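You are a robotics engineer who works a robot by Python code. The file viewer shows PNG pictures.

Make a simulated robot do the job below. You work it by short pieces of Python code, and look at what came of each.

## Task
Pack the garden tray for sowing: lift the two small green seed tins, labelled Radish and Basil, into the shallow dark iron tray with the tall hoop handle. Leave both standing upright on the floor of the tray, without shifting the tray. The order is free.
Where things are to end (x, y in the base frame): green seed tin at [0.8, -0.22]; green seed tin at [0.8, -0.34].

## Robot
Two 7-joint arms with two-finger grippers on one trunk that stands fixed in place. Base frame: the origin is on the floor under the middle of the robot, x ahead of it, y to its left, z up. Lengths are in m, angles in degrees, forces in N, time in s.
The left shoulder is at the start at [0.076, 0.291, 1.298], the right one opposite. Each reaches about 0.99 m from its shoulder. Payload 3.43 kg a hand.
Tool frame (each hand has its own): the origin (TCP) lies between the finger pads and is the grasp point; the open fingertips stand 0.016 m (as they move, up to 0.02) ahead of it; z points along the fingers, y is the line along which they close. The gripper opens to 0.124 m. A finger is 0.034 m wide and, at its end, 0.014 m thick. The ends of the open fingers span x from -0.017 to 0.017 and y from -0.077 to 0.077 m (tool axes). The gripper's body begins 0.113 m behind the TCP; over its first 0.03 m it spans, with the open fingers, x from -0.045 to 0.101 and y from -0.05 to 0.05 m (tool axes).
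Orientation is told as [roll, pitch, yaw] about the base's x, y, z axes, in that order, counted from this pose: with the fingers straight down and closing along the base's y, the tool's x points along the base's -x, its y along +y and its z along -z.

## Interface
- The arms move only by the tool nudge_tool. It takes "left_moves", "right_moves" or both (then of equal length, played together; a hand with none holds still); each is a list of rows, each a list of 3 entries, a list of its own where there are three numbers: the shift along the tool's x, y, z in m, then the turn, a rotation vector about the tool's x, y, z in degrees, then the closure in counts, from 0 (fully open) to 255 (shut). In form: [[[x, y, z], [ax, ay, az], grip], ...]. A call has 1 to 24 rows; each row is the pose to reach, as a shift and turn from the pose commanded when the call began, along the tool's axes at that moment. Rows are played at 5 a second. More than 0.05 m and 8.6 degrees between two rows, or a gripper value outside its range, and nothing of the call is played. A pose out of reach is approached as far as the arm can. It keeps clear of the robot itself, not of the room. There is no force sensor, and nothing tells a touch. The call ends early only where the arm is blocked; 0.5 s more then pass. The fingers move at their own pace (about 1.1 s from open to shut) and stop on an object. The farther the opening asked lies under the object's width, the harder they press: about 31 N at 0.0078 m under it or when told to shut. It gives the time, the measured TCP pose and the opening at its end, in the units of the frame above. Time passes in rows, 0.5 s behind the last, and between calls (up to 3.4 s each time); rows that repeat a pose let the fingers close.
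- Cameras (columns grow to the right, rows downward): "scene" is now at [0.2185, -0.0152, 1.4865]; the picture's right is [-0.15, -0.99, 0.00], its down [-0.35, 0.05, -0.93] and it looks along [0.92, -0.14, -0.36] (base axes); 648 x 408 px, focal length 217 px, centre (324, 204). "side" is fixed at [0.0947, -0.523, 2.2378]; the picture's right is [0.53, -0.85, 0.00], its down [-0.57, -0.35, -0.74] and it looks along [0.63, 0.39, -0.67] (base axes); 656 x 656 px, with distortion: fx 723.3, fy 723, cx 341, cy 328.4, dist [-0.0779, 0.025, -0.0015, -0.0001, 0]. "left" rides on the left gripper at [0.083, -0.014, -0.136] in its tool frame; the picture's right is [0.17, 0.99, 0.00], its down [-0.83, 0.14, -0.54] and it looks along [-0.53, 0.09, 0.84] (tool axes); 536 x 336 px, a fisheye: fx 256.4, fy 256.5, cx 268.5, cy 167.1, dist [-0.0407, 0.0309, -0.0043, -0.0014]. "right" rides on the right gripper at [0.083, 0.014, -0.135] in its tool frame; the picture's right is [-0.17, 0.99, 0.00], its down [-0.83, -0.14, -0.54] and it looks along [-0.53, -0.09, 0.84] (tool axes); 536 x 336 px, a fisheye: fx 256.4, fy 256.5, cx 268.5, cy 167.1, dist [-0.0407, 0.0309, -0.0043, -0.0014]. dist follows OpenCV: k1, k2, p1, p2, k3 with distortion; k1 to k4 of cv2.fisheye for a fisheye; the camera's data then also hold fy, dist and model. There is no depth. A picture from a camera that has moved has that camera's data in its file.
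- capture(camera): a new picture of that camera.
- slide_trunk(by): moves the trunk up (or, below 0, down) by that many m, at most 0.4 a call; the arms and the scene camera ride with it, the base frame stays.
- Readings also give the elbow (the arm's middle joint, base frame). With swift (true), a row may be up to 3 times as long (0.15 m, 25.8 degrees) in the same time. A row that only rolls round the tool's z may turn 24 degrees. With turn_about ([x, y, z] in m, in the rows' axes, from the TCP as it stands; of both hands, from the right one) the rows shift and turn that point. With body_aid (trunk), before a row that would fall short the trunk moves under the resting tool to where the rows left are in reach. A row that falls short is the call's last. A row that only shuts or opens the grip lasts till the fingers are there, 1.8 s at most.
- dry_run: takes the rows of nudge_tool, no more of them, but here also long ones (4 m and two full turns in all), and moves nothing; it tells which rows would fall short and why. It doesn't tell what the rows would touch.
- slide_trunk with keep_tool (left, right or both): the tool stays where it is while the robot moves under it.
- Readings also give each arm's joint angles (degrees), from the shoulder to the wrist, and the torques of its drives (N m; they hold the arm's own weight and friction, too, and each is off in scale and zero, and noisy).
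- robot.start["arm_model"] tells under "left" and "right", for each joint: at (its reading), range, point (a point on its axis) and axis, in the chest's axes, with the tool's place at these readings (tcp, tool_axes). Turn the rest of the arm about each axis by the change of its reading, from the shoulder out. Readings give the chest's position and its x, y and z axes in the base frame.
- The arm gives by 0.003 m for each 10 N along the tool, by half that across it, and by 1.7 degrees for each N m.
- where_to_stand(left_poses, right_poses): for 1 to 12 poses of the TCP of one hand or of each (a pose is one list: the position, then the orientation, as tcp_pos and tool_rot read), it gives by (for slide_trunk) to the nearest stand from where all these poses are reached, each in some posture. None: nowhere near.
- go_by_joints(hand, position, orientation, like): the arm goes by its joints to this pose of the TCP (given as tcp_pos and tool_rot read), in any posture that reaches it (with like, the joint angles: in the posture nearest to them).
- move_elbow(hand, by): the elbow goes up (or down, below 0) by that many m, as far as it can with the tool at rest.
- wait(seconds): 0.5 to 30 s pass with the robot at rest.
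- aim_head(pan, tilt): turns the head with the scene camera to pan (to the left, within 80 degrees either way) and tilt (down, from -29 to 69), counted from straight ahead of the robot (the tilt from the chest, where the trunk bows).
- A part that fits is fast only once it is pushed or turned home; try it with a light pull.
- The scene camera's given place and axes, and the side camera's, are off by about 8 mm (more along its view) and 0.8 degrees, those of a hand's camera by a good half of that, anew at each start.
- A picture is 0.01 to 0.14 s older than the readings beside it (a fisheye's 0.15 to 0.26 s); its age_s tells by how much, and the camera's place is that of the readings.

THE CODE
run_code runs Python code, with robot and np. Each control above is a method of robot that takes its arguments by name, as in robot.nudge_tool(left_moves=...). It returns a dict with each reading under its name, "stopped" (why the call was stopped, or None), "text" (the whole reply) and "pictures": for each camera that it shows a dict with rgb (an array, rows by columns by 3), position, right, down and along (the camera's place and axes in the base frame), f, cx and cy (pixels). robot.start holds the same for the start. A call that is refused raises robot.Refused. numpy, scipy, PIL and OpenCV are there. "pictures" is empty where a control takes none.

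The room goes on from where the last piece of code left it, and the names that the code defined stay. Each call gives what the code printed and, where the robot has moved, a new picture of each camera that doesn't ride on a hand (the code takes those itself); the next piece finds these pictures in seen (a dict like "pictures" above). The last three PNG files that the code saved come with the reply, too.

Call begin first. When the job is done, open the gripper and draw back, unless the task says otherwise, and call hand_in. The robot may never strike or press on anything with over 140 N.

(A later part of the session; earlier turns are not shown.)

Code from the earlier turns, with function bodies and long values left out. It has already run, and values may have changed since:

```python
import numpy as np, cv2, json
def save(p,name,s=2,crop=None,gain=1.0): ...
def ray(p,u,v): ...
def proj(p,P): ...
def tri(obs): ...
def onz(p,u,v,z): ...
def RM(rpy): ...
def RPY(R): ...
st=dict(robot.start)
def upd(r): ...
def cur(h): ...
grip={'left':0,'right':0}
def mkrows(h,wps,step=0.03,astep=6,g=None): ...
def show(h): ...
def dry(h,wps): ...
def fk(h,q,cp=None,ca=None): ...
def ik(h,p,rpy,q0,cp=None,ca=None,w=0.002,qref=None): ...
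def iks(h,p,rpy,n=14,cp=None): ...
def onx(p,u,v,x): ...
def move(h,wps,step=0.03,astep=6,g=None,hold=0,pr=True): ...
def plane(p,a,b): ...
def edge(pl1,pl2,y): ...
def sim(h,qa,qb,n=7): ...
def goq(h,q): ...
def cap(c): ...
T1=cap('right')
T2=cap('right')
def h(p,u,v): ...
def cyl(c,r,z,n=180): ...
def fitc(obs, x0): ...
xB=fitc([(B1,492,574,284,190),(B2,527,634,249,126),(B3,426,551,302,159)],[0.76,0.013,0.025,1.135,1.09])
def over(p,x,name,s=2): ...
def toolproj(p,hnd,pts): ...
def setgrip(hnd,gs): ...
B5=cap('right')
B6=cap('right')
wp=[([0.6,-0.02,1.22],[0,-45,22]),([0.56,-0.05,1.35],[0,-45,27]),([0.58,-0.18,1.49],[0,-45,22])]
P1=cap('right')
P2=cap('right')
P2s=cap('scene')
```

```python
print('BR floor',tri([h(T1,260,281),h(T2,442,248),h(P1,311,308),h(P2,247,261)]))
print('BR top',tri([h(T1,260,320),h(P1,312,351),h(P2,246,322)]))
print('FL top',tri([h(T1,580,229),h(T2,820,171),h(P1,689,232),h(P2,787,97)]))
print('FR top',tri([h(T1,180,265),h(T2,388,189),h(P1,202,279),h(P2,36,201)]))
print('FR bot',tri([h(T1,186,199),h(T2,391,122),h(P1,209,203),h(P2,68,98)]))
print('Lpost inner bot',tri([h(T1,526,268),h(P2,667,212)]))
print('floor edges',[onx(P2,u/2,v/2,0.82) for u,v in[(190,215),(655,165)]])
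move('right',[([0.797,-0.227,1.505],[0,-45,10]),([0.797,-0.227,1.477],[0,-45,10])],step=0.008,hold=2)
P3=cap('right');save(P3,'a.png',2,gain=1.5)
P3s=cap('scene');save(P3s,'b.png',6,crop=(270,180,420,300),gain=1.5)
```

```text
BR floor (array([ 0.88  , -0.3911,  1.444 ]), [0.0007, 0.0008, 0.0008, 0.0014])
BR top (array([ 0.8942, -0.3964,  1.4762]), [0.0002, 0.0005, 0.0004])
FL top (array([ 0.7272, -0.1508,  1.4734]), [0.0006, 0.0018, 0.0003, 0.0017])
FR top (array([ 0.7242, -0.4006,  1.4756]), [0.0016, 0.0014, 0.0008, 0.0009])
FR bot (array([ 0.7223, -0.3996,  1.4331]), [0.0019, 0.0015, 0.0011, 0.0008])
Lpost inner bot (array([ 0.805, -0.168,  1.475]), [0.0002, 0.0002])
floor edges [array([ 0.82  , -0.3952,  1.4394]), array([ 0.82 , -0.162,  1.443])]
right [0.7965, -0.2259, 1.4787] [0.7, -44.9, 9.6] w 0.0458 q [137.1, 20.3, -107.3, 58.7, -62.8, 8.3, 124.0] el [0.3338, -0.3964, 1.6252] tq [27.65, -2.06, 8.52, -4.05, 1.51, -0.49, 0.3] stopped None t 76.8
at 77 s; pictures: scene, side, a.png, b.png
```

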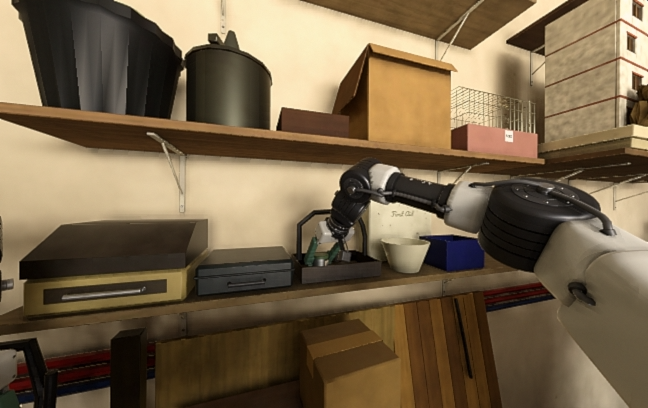

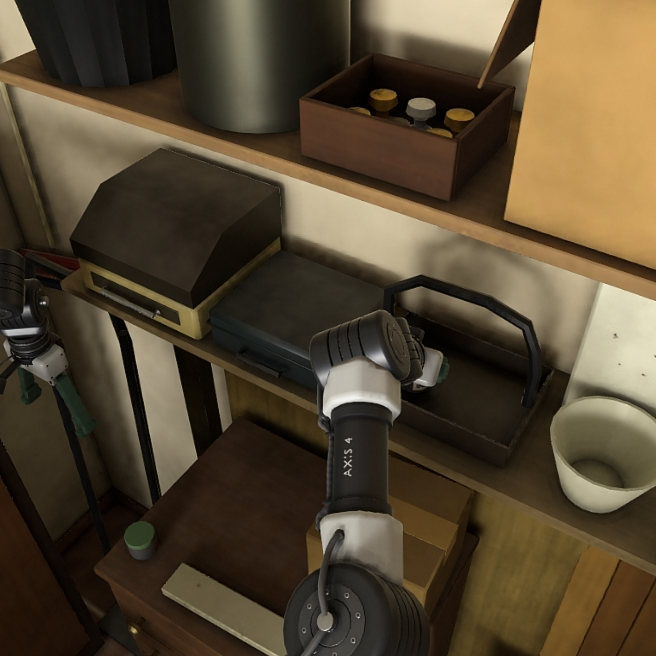

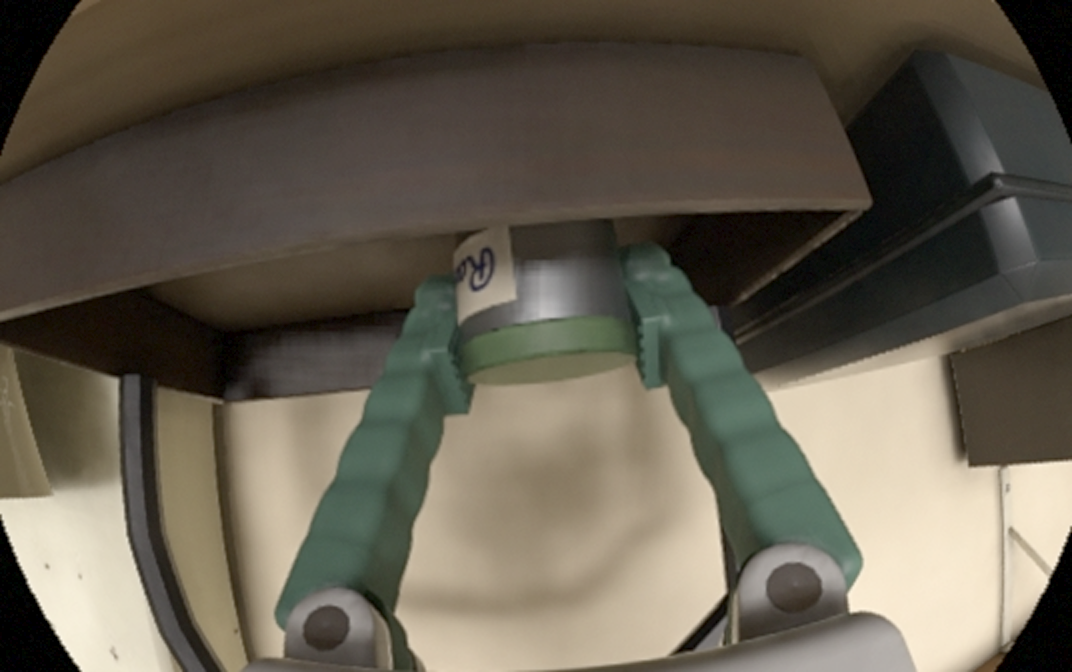

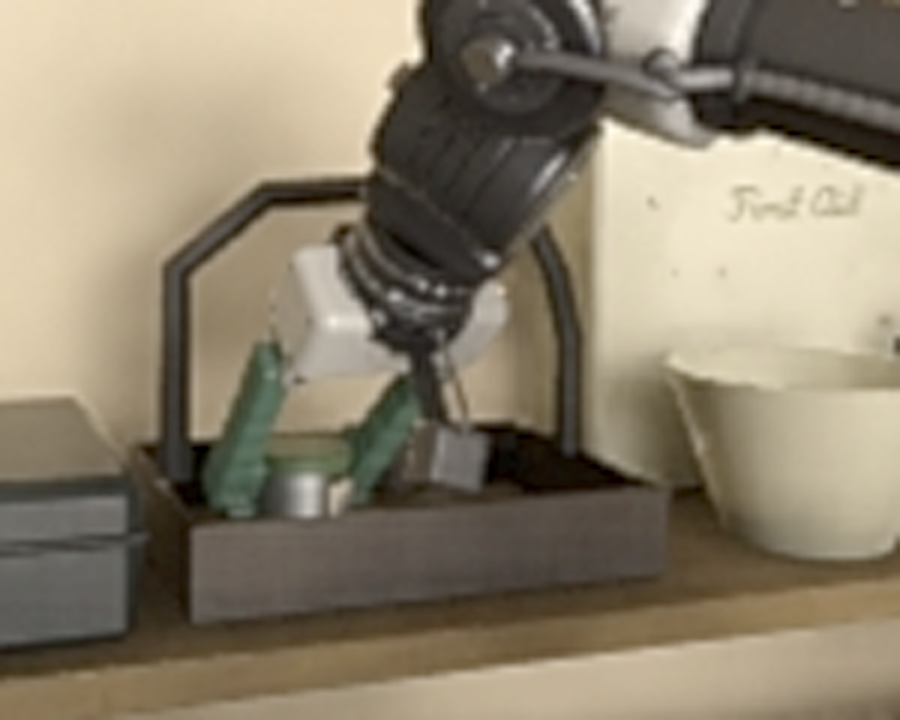

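```python
def rel(hnd,d,n=2,hold=1,pr=True):
    P,R=cur(hnd);v=R.T@np.array(d,float)
    rows=[[(v*i/n).tolist(),[0,0,0],grip[hnd]] for i in range(1,n+1)];rows+=[rows[-1]]*hold
    r=upd(robot.nudge_tool(**{hnd+'_moves':rows}))
    if pr: print(st[hnd+'_tcp_pos'],st[hnd+'_tool_rot'],st[hnd+'_grip_width'],st[hnd+'_joint torques'],r['stopped'])
    return r
def touchdown(n,dz=0.0025):
    t0=st['right_joint torques'][0]
    for i in range(n):
        r=rel('right',[0,0,-dz])
        if r['stopped'] or st['right_joint torques'][0]<t0-3: print('touch');return True
    return False
touchdown(6)
P4=cap('right');save(P4,'a.png',2,gain=1.5)
```

```text
[0.796, -0.2269, 1.4757] [0.7, -44.9, 9.6] 0.0458 [27.13, -1.41, 8.9, -3.7, 1.7, -0.39, 0.24] None
[0.7951, -0.2261, 1.4726] [0.7, -44.9, 9.6] 0.0458 [27.63, -1.31, 8.88, -3.55, 1.67, -0.53, 0.35] None
[0.7965, -0.2265, 1.4708] [0.7, -44.9, 9.6] 0.0458 [28.01, -1.35, 8.67, -3.77, 1.55, -0.36, 0.25] None
[0.7942, -0.2281, 1.4683] [0.7, -44.9, 9.6] 0.0458 [27.6, -1.8, 8.97, -3.66, 1.63, -0.39, 0.28] None
[0.7952, -0.2258, 1.4657] [0.6, -45.0, 9.5] 0.0458 [25.08, -2.03, 7.61, -3.64, 0.83, -0.15, 0.33] None
[0.7951, -0.2257, 1.4654] [0.1, -45.1, 9.9] 0.0458 [21.68, -2.05, 6.1, -2.06, 0.14, 0.39, 0.39] None
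touch
at 81 s; pictures: scene, side, a.png
```

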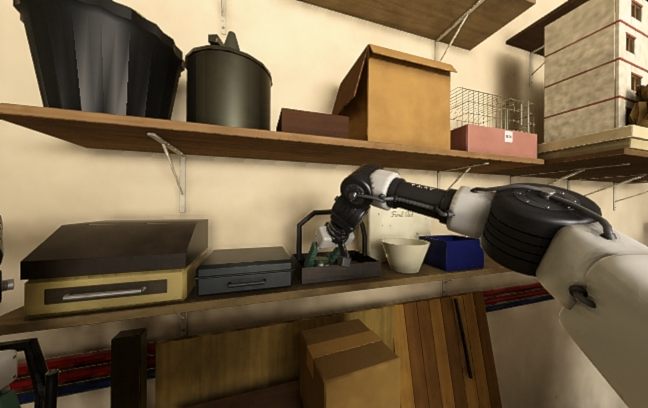

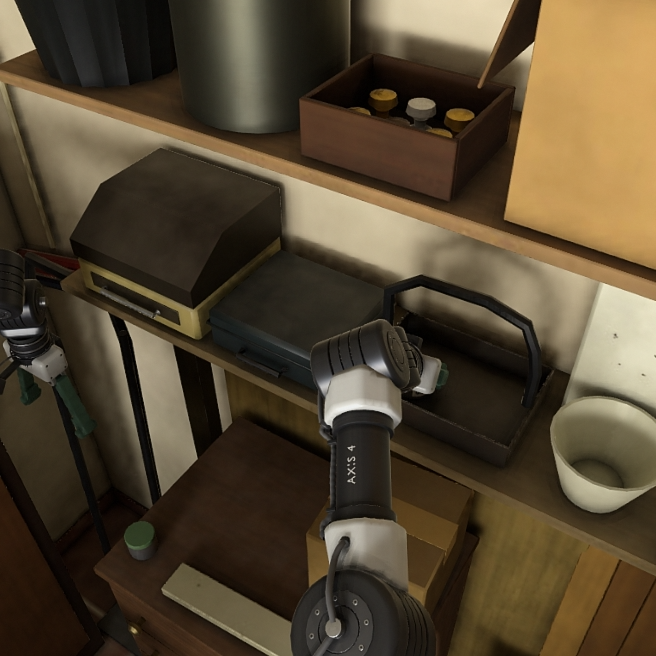

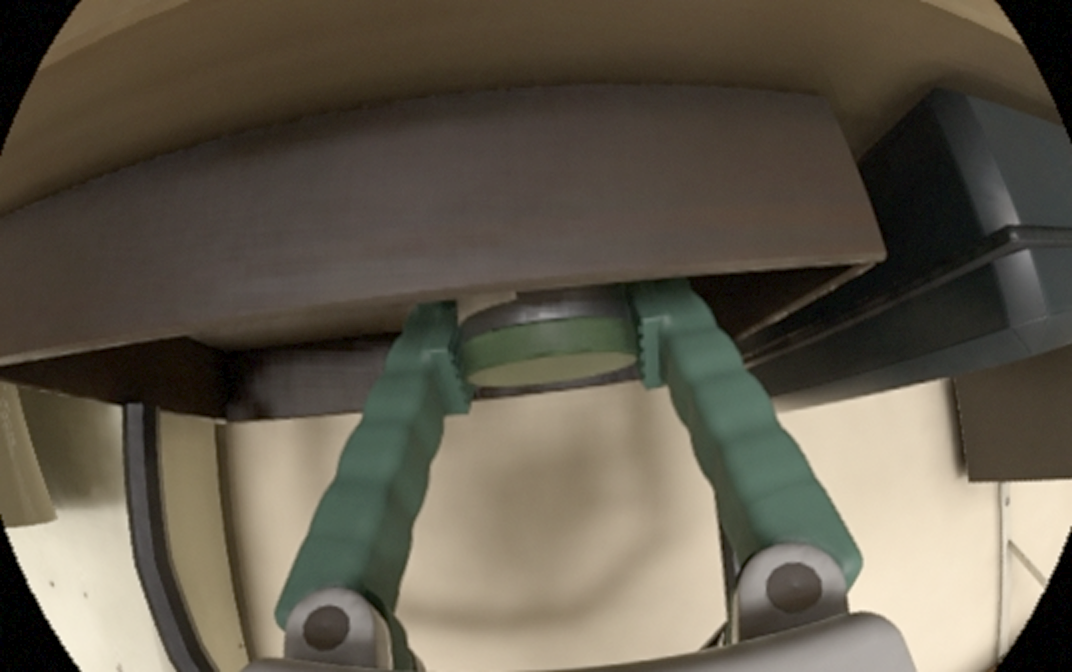

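```python
rel('right',[0,0,0.002])
setgrip('right',[165,150,138,125,125,125])
P5=cap('right');save(P5,'a.png',2,gain=1.5)
yw=np.radians(10)
rel('right',[-0.035*np.cos(yw),-0.035*np.sin(yw),0.058],n=8)
move('right',[([0.67,-0.25,1.55],[0,-45,12])],step=0.02,hold=2)
P6=cap('right');save(P6,'b.png',2,gain=1.5)
```

```text
[0.7952, -0.2258, 1.4655] [0.3, -45.0, 9.8] 0.0458 [24.05, -1.74, 7.32, -2.58, 0.65, -0.09, 0.42] None
right [0.7959, -0.2264, 1.464] [0.1, -45.1, 9.9] w 0.0635 q [136.0, 21.7, -106.6, 61.7, -62.2, 5.8, 124.9] el [0.3401, -0.4038, 1.6163] tq [27.01, -2.03, 8.61, -3.72, 1.47, -0.41, 0.3] stopped None t 83.9
[0.7615, -0.233, 1.522] [0.1, -45.1, 9.9] 0.0635 [25.32, -2.69, 8.13, -3.9, 1.48, -0.35, 0.25] None
right [0.6683, -0.2494, 1.5512] [0.2, -45.0, 11.9] w 0.0635 q [150.0, 33.1, -101.5, 82.8, -73.8, 9.1, 132.1] el [0.2635, -0.4772, 1.665] tq [20.92, -5.07, 8.55, -4.28, 1.25, -0.44, 0.26] stopped None t 87.5
at 88 s; pictures: scene, side, a.png, b.png
```

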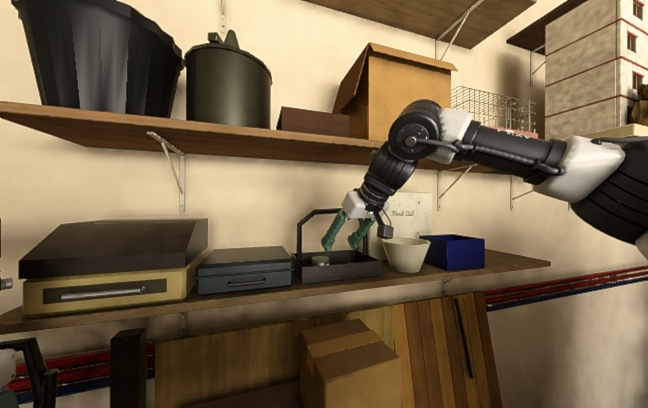

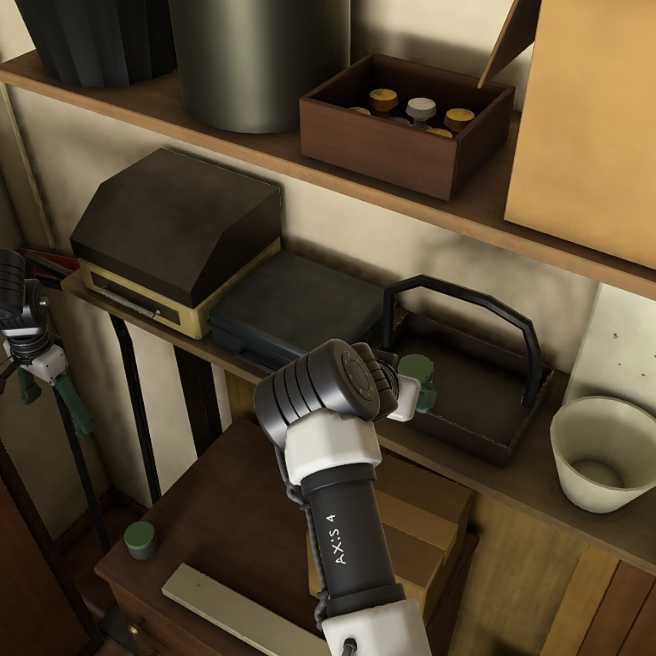

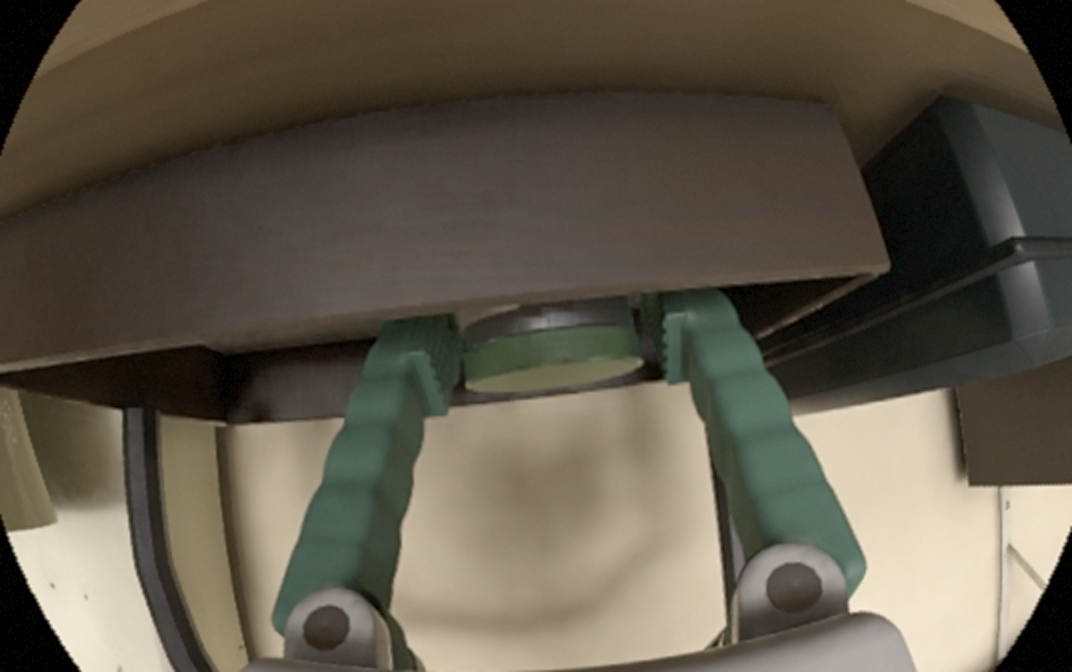

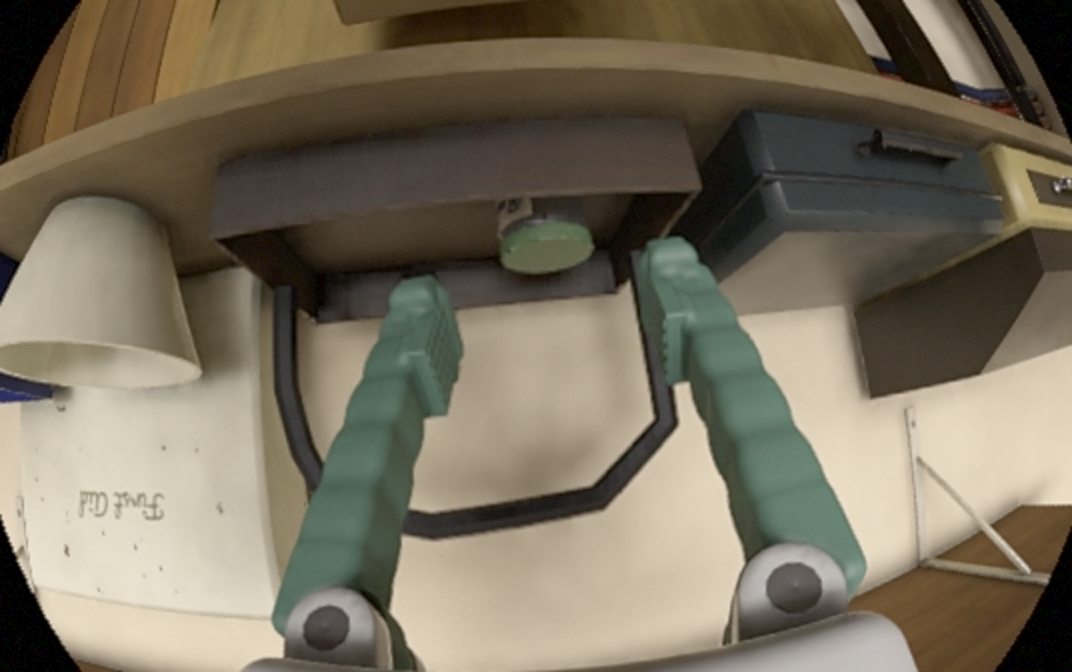

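```python
upd(robot.aim_head(pan=0,tilt=35))
wp=[([0.58,-0.17,1.49],[0,-45,25]),([0.53,-0.02,1.33],[0,-45,42]),([0.48,0.05,1.22],[0,-45,55])]
dry('right',wp+[([0.49,0.137,1.122],[0,-45,52])])
move('right',wp,step=0.03,g=50,hold=2)
A1=cap('right');save(A1,'a.png',2,gain=1.5)
move('right',[([0.455,0.105,1.185],[0,-45,48])],step=0.02,hold=2)
A2=cap('right');save(A2,'b.png',2,gain=1.5)
```

```text
every row is in reach
right [0.4817, 0.0496, 1.2215] [0.1, -44.8, 54.8] w 0.0993 q [119.1, 22.1, -102.0, 122.6, -44.6, -21.9, 131.4] el [0.3794, -0.4059, 1.5152] tq [22.44, 0.68, 10.89, -1.05, 1.21, -0.46, 0.35] stopped None t 93.4
right [0.4531, 0.1048, 1.1834] [-0.2, -45.2, 48.5] w 0.0993 q [117.9, 8.2, -103.5, 121.3, -51.0, -33.6, 148.5] el [0.403, -0.3146, 1.508] tq [21.06, 1.48, 10.45, -1.41, 0.8, -0.63, 0.32] stopped None t 95.1
at 95 s; pictures: scene, side, a.png, b.png
```

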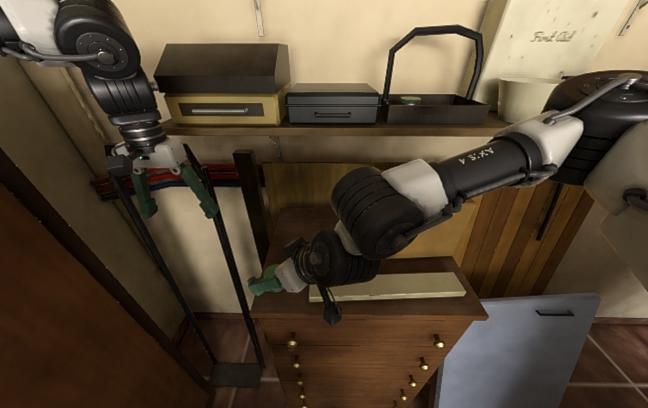

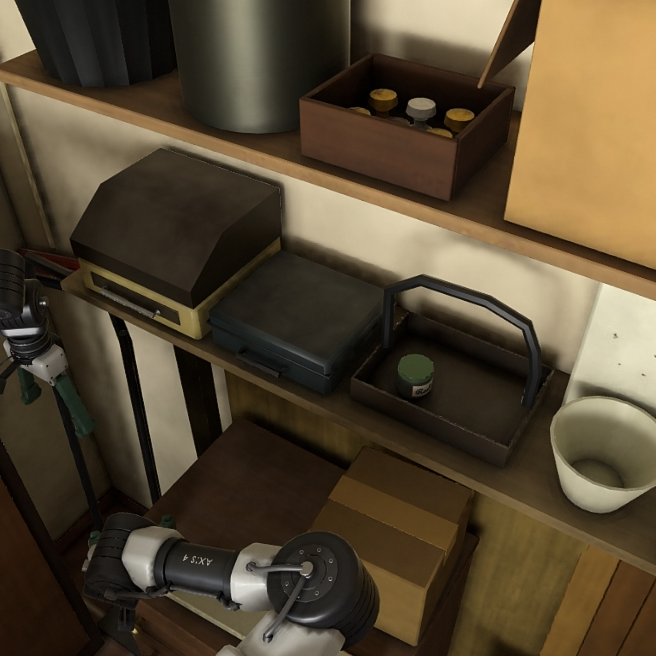

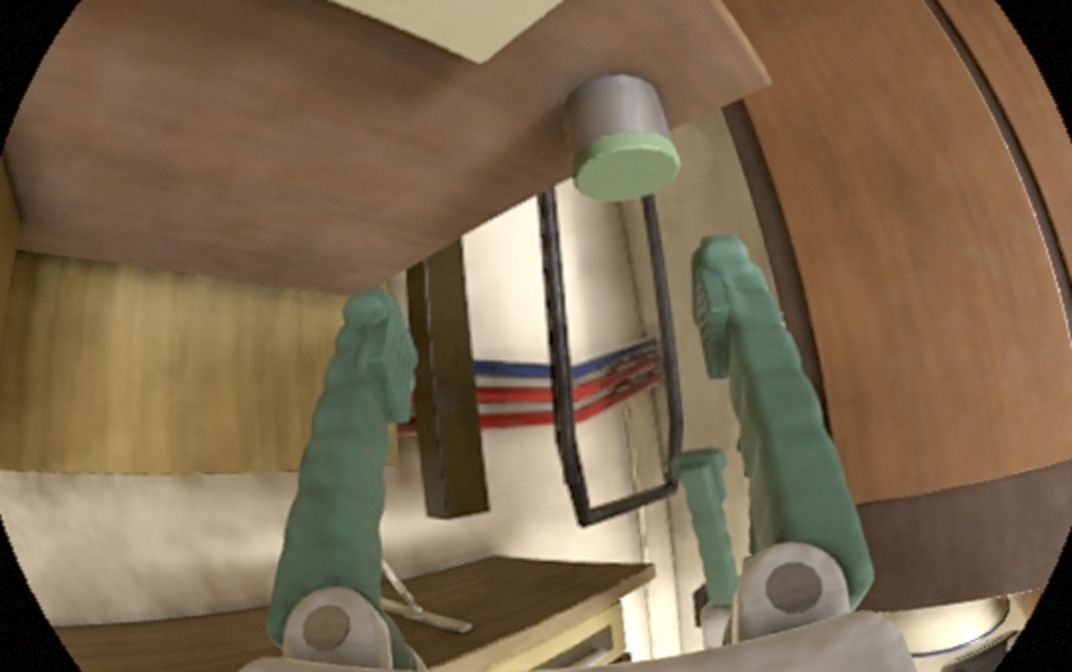

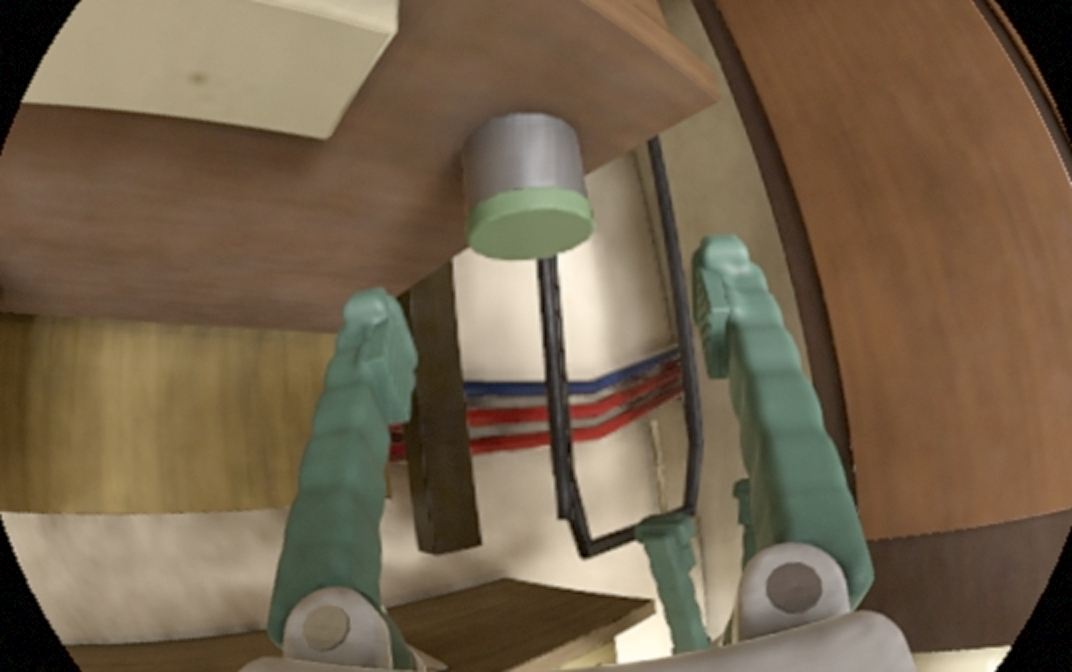

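```python
xA=fitc([(A1,573,681,202,73),(A2,468,595,261,112)],[0.49,0.137,0.026,1.135,1.09])
print('plank BL',tri([h(A1,481,64),h(A2,328,138)]),'FL',onz(A2,392/2,36/2,1.108))
print('table corner',tri([h(A1,772,83),h(A2,719,99)]))
save(robot.start['pictures']['left'],'a.png',8,crop=(100,0,200,40),gain=1.5)
L1=cap('left');save(L1,'b.png',2,gain=1.5)
```

```text
[0.4806 0.1316 0.0265 1.1363 1.0902] [ 0.7 -1.2 -0.9  0.3 -0.7  1.   0.7 -0.2]
plank BL (array([0.4896, 0.0458, 1.1077]), [0.0002, 0.0002]) FL [0.4341 0.043  1.108 ]
table corner (array([0.4001, 0.1708, 1.0941]), [0.0, 0.0])
at 95 s; pictures: a.png, b.png
```

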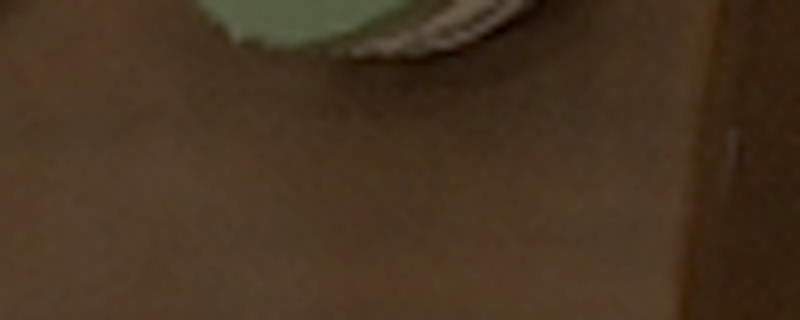

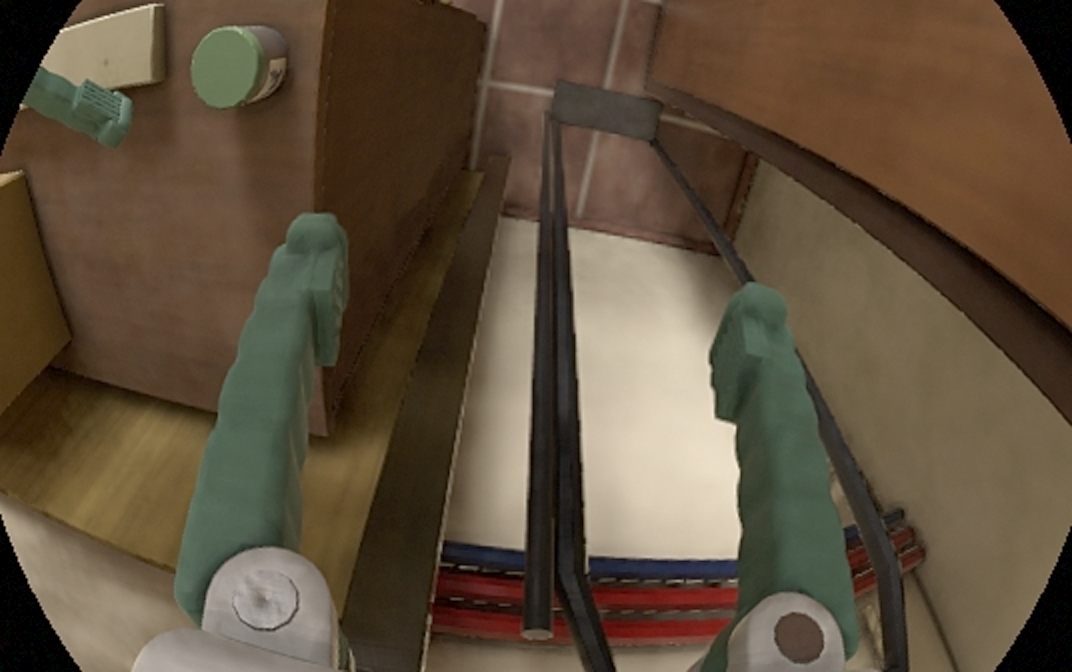

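```python
move('right',[([0.46,0.105,1.158],[0,-45,48]),([0.4828,0.1296,1.123],[0,-45,48])],step=0.008,hold=3)
A3=cap('right');over(A3,xA,'a.png')
```

```text
right [0.4828, 0.1313, 1.1225] [0.2, -44.9, 47.7] w 0.0993 q [110.6, 5.0, -108.1, 111.3, -43.0, -35.9, 138.2] el [0.4138, -0.2912, 1.4542] tq [22.34, 1.25, 10.71, 0.04, 1.17, -0.65, 0.3] stopped None t 97.9
at 98 s; pictures: scene, side, a.png
```

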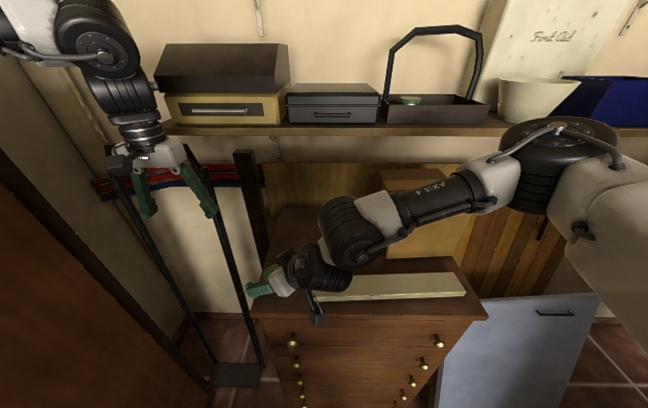

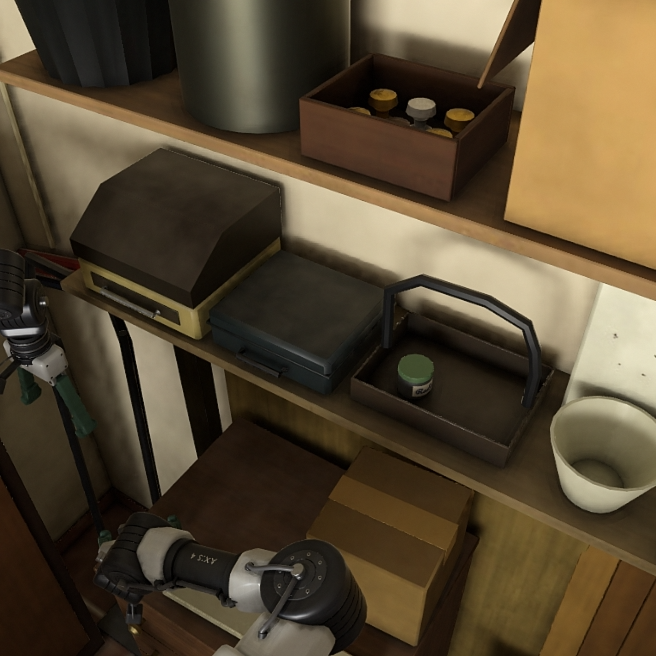

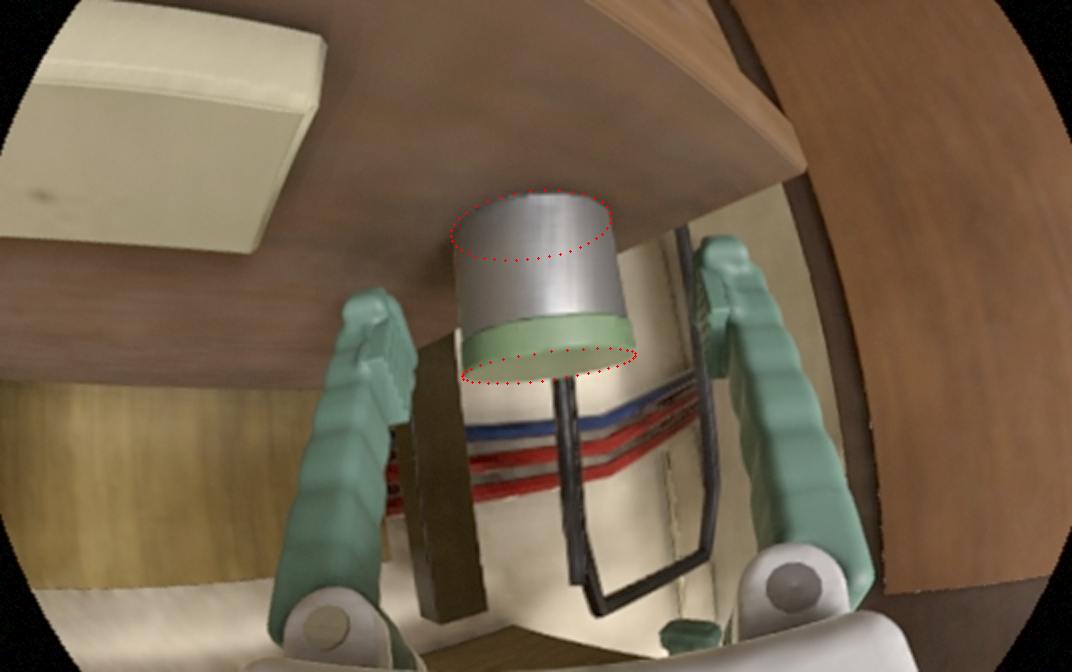

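```python
setgrip('right',[95,125,140,155,175,190,190])
move('right',[([0.483,0.125,1.19],[0,-45,48])],step=0.012,hold=2)
A4=cap('right');save(A4,'a.png',2,gain=1.5)
L2=cap('left');save(L2,'b.png',6,crop=(30,0,190,120),gain=1.5)
```

```text
right [0.4829, 0.1312, 1.1224] [0.3, -44.9, 47.7] w 0.0461 q [110.6, 5.1, -108.1, 111.3, -43.0, -35.9, 138.2] el [0.4151, -0.2962, 1.4523] tq [22.75, 0.77, 10.84, -0.17, 1.1, -0.59, 0.31] stopped None t 100.7
right [0.4833, 0.1222, 1.1899] [0.2, -44.9, 47.7] w 0.0461 q [117.4, 7.0, -102.4, 114.6, -50.0, -29.8, 144.5] el [0.4064, -0.3038, 1.5045] tq [21.92, 1.27, 10.57, -1.28, 1.14, -0.78, 0.25] stopped None t 102.4
at 102 s; pictures: scene, side, a.png, b.png
```

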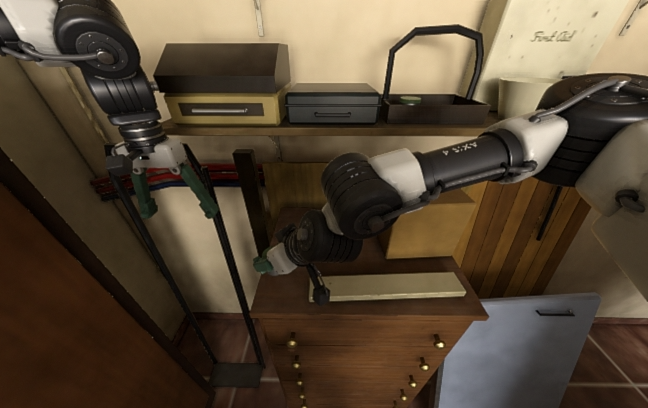

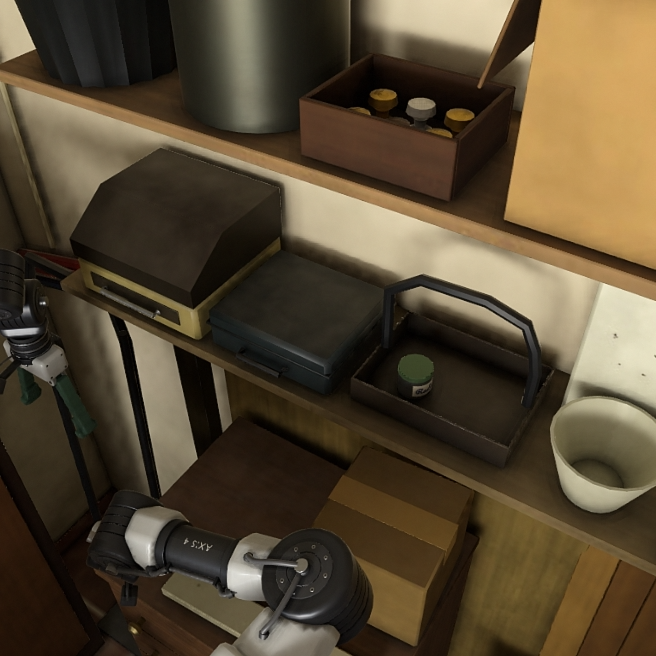

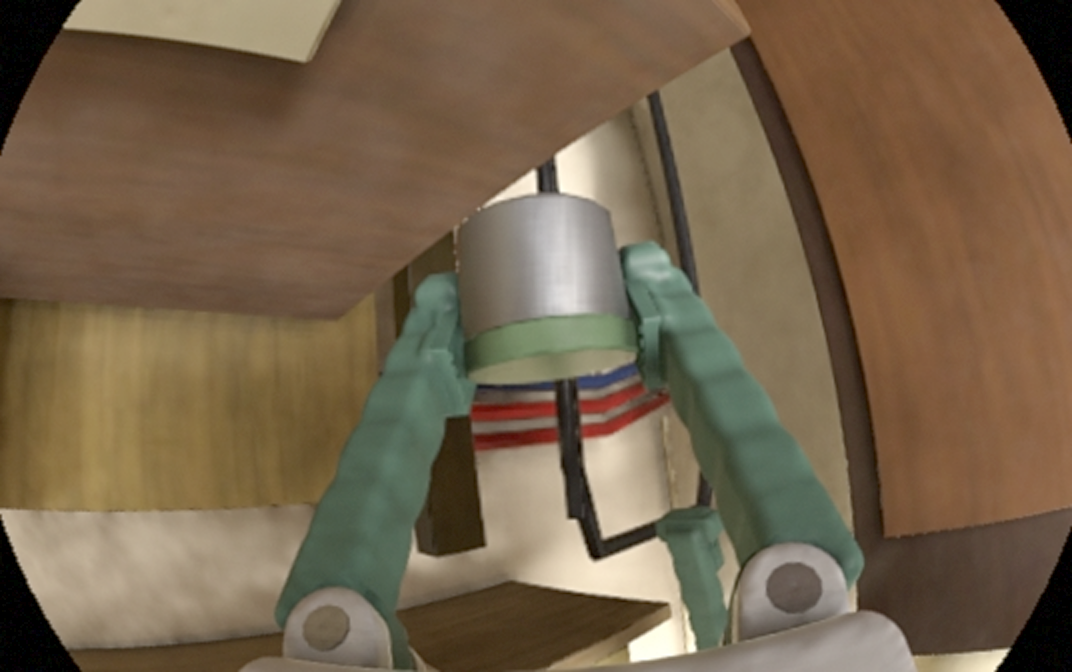

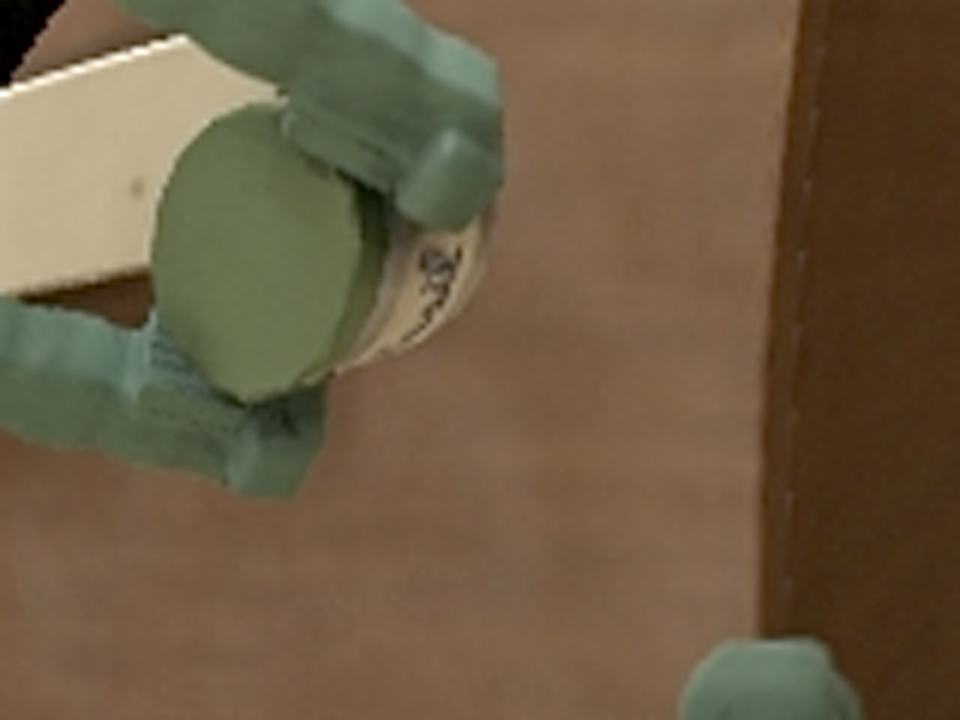

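```python
wp=[([0.53,-0.02,1.34],[0,-45,40]),([0.59,-0.19,1.49],[0,-45,22]),([0.665,-0.30,1.535],[0,-45,8])]
dry('right',wp+[([0.775,-0.32,1.527],[0,-45,0]),([0.797,-0.331,1.46],[0,-45,0])])
move('right',wp,step=0.027,hold=1)
upd(robot.aim_head(pan=-18,tilt=0))
move('right',[([0.77,-0.32,1.527],[0,-45,0])],step=0.015,hold=2)
Q1=cap('right');save(Q1,'a.png',2,gain=1.5)
Q1s=cap('scene');save(Q1s,'b.png',6,crop=(280,170,430,300),gain=1.5)
print(fk('right',st['right_joint angles'])[2].round(3))
```

```text
every row is in reach
right [0.6638, -0.2983, 1.5369] [-0.1, -45.5, 8.2] w 0.0461 q [151.8, 38.2, -103.7, 86.9, -74.3, 7.0, 133.3] el [0.2484, -0.5061, 1.654] tq [20.55, -6.28, 9.41, -3.96, 1.35, -0.56, 0.32] stopped None t 107.7
right [0.7695, -0.3211, 1.5264] [0.3, -45.0, 0.0] w 0.0461 q [147.8, 24.9, -112.6, 59.8, -68.9, 10.3, 127.2] el [0.3069, -0.4281, 1.6487] tq [24.75, -4.61, 7.97, -4.28, 1.43, -0.4, 0.25] stopped None t 111.5
[[ 0.035 -0.216  1.41 ]
 [ 0.035 -0.291  1.41 ]
 [ 0.111 -0.339  1.482]
 [ 0.306 -0.426  1.65 ]
 [ 0.537 -0.31   1.75 ]
 [ 0.599 -0.322  1.701]
 [ 0.637 -0.321  1.662]]
at 111 s; pictures: scene, side, a.png, b.png
```

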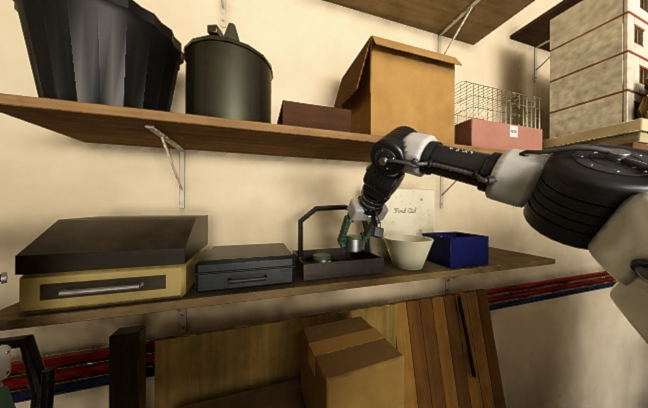

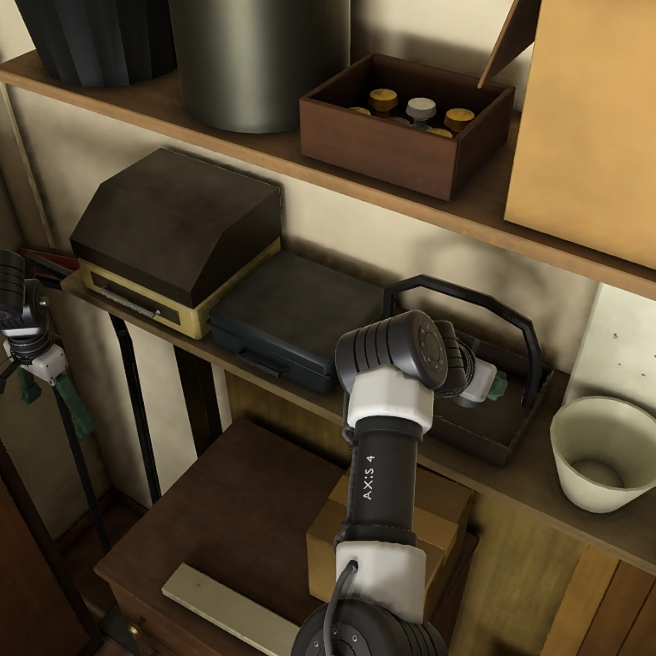

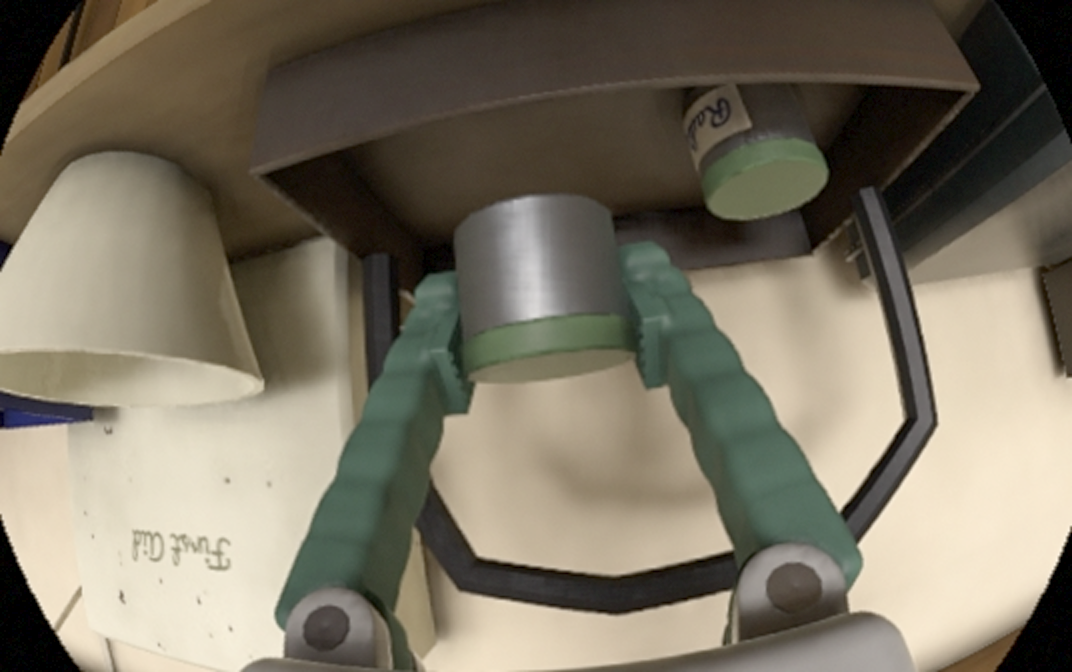

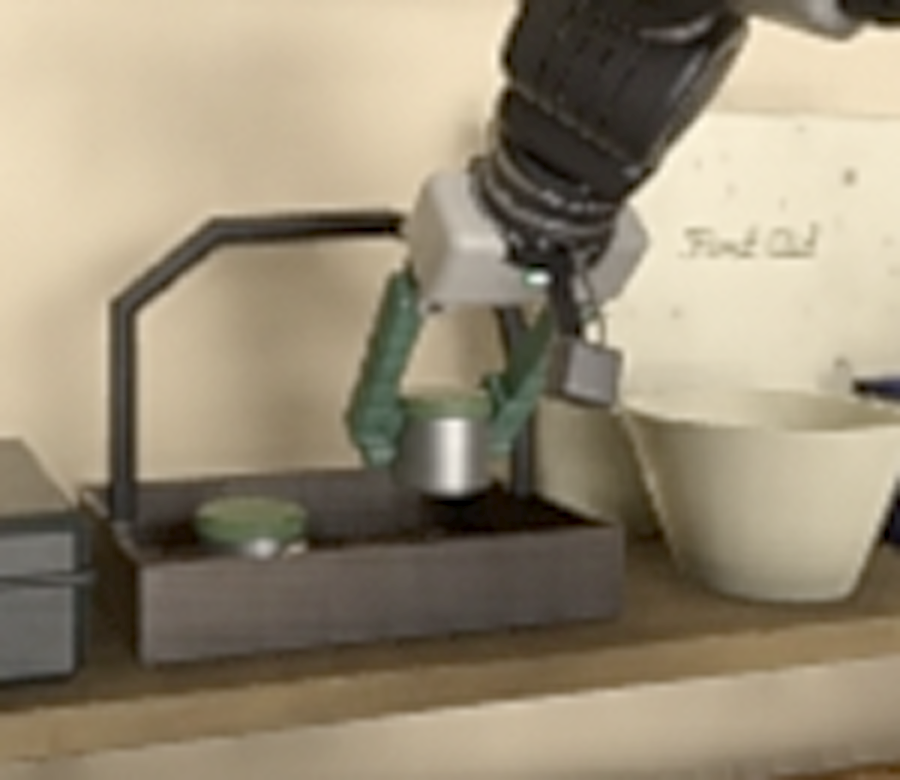

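```python
print('Rpost inner bot',tri([h(Q1,390,254),h(P2,190,272),h(P3,152,377)]))
print('Radish top',tri([h(Q1,767,188),h(P6,547,256)]))
move('right',[([0.79,-0.328,1.5],[0,-45,0]),([0.798,-0.332,1.474],[0,-45,0])],step=0.008,hold=2)
t0=st['right_joint torques']
for i in range(7):
    r=rel('right',[0,0,-0.002]);t=st['right_joint torques']
    if r['stopped'] or (t[0]<t0[0]-1.8 and t[4]<t0[4]-0.4): print('touch');break
Q2=cap('right');save(Q2,'a.png',2,gain=1.5)
```

```text
Rpost inner bot (array([ 0.8125, -0.3843,  1.4749]), [0.0008, 0.0007, 0.0015])
Radish top (array([ 0.7932, -0.2242,  1.4783]), [0.0001, 0.0001])
right [0.7972, -0.3317, 1.4737] [-0.3, -44.7, -0.1] w 0.0461 q [142.2, 25.9, -112.5, 59.7, -65.1, 6.6, 126.7] el [0.3246, -0.4301, 1.6221] tq [26.36, -4.27, 8.23, -4.18, 1.45, -0.4, 0.29] stopped None t 113.7
[0.7971, -0.3316, 1.4725] [-0.5, -44.6, -0.1] 0.0461 [26.18, -3.31, 8.47, -3.73, 1.61, -0.61, 0.31] None
[0.7974, -0.3316, 1.4708] [-0.5, -44.6, -0.1] 0.0461 [26.33, -3.35, 8.55, -3.6, 1.61, -0.57, 0.31] None
[0.7988, -0.3318, 1.4686] [-0.5, -44.6, -0.1] 0.0461 [26.46, -3.44, 8.75, -3.68, 1.6, -0.59, 0.34] None
[0.7996, -0.3315, 1.4666] [-0.5, -44.6, -0.1] 0.0461 [26.03, -3.42, 8.42, -3.68, 1.5, -0.51, 0.31] None
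[0.7983, -0.332, 1.4666] [-0.2, -44.9, -0.3] 0.0461 [23.31, -3.28, 7.46, -2.8, 0.61, -0.17, 0.24] None
touch
at 117 s; pictures: scene, side, a.png
```

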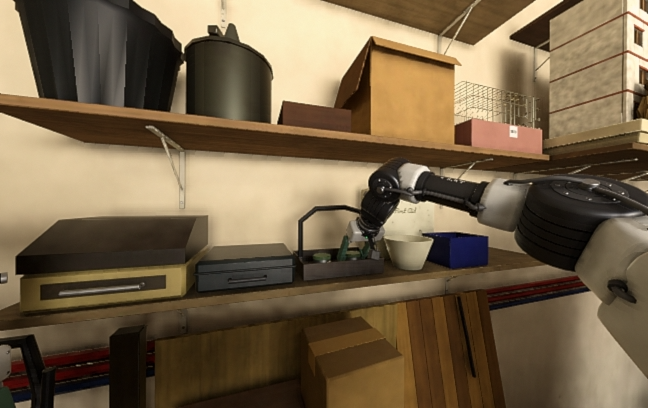

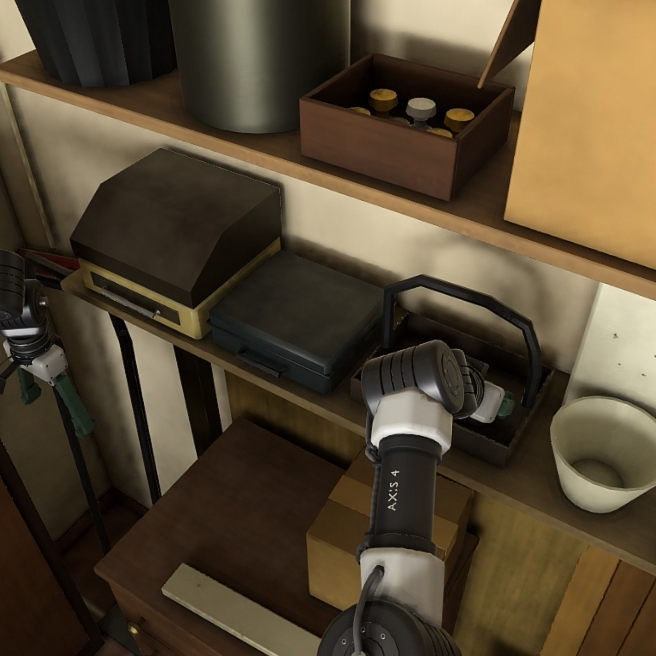

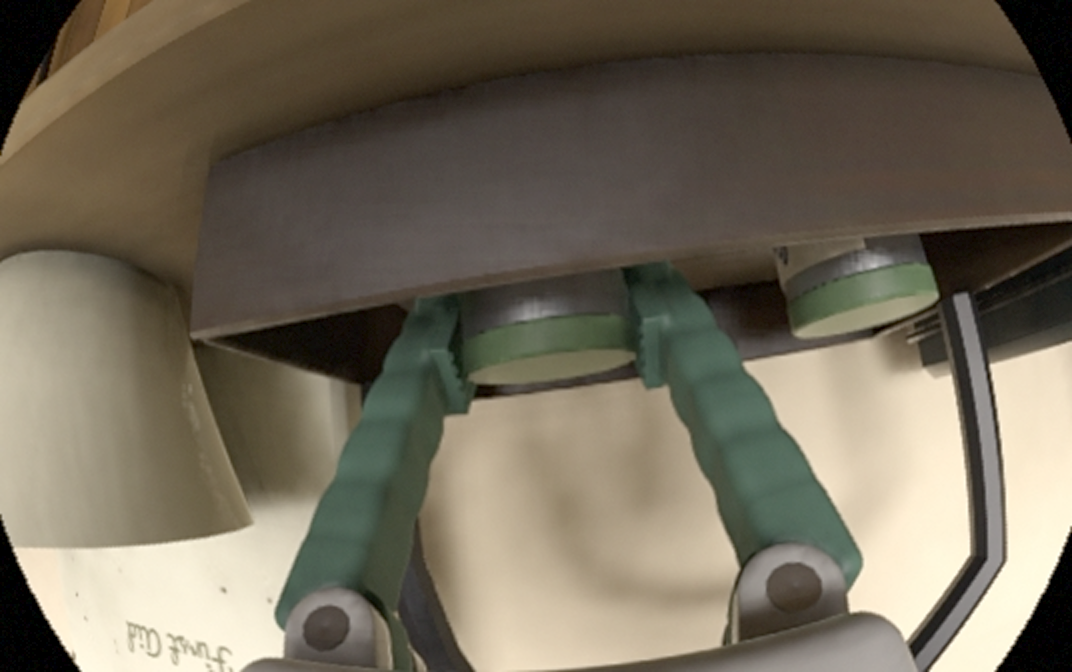

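```python
rel('right',[0,0,0.001])
setgrip('right',[165,150,138,127,127,127])
rel('right',[-0.038,0,0.058],n=8)
Q3=cap('right');save(Q3,'a.png',2,gain=1.5)
move('right',[([0.68,-0.28,1.56],[0,-45,8])],step=0.02,hold=2)
Q4=cap('right');save(Q4,'b.png',2,gain=1.5)
```

```text
[0.7983, -0.332, 1.4666] [0.0, -44.8, -0.5] 0.0461 [24.8, -4.32, 7.51, -3.44, 0.65, -0.06, 0.18] None
right [0.7983, -0.331, 1.4654] [0.0, -44.9, -0.5] w 0.0621 q [141.5, 26.9, -111.9, 61.5, -64.5, 5.3, 127.5] el [0.326, -0.4404, 1.6134] tq [26.4, -3.99, 8.53, -3.73, 1.42, -0.46, 0.3] stopped None t 120.3
[0.7608, -0.3333, 1.5241] [0.0, -44.9, -0.5] 0.0621 [25.13, -4.07, 8.39, -3.53, 1.32, -0.54, 0.33] None
right [0.6803, -0.2766, 1.5587] [0.0, -44.8, 8.2] w 0.0621 q [152.4, 32.5, -104.6, 79.0, -74.5, 10.0, 131.4] el [0.2607, -0.4695, 1.671] tq [20.82, -5.54, 8.42, -4.47, 1.32, -0.43, 0.25] stopped None t 124.4
at 124 s; pictures: scene, side, a.png, b.png
```

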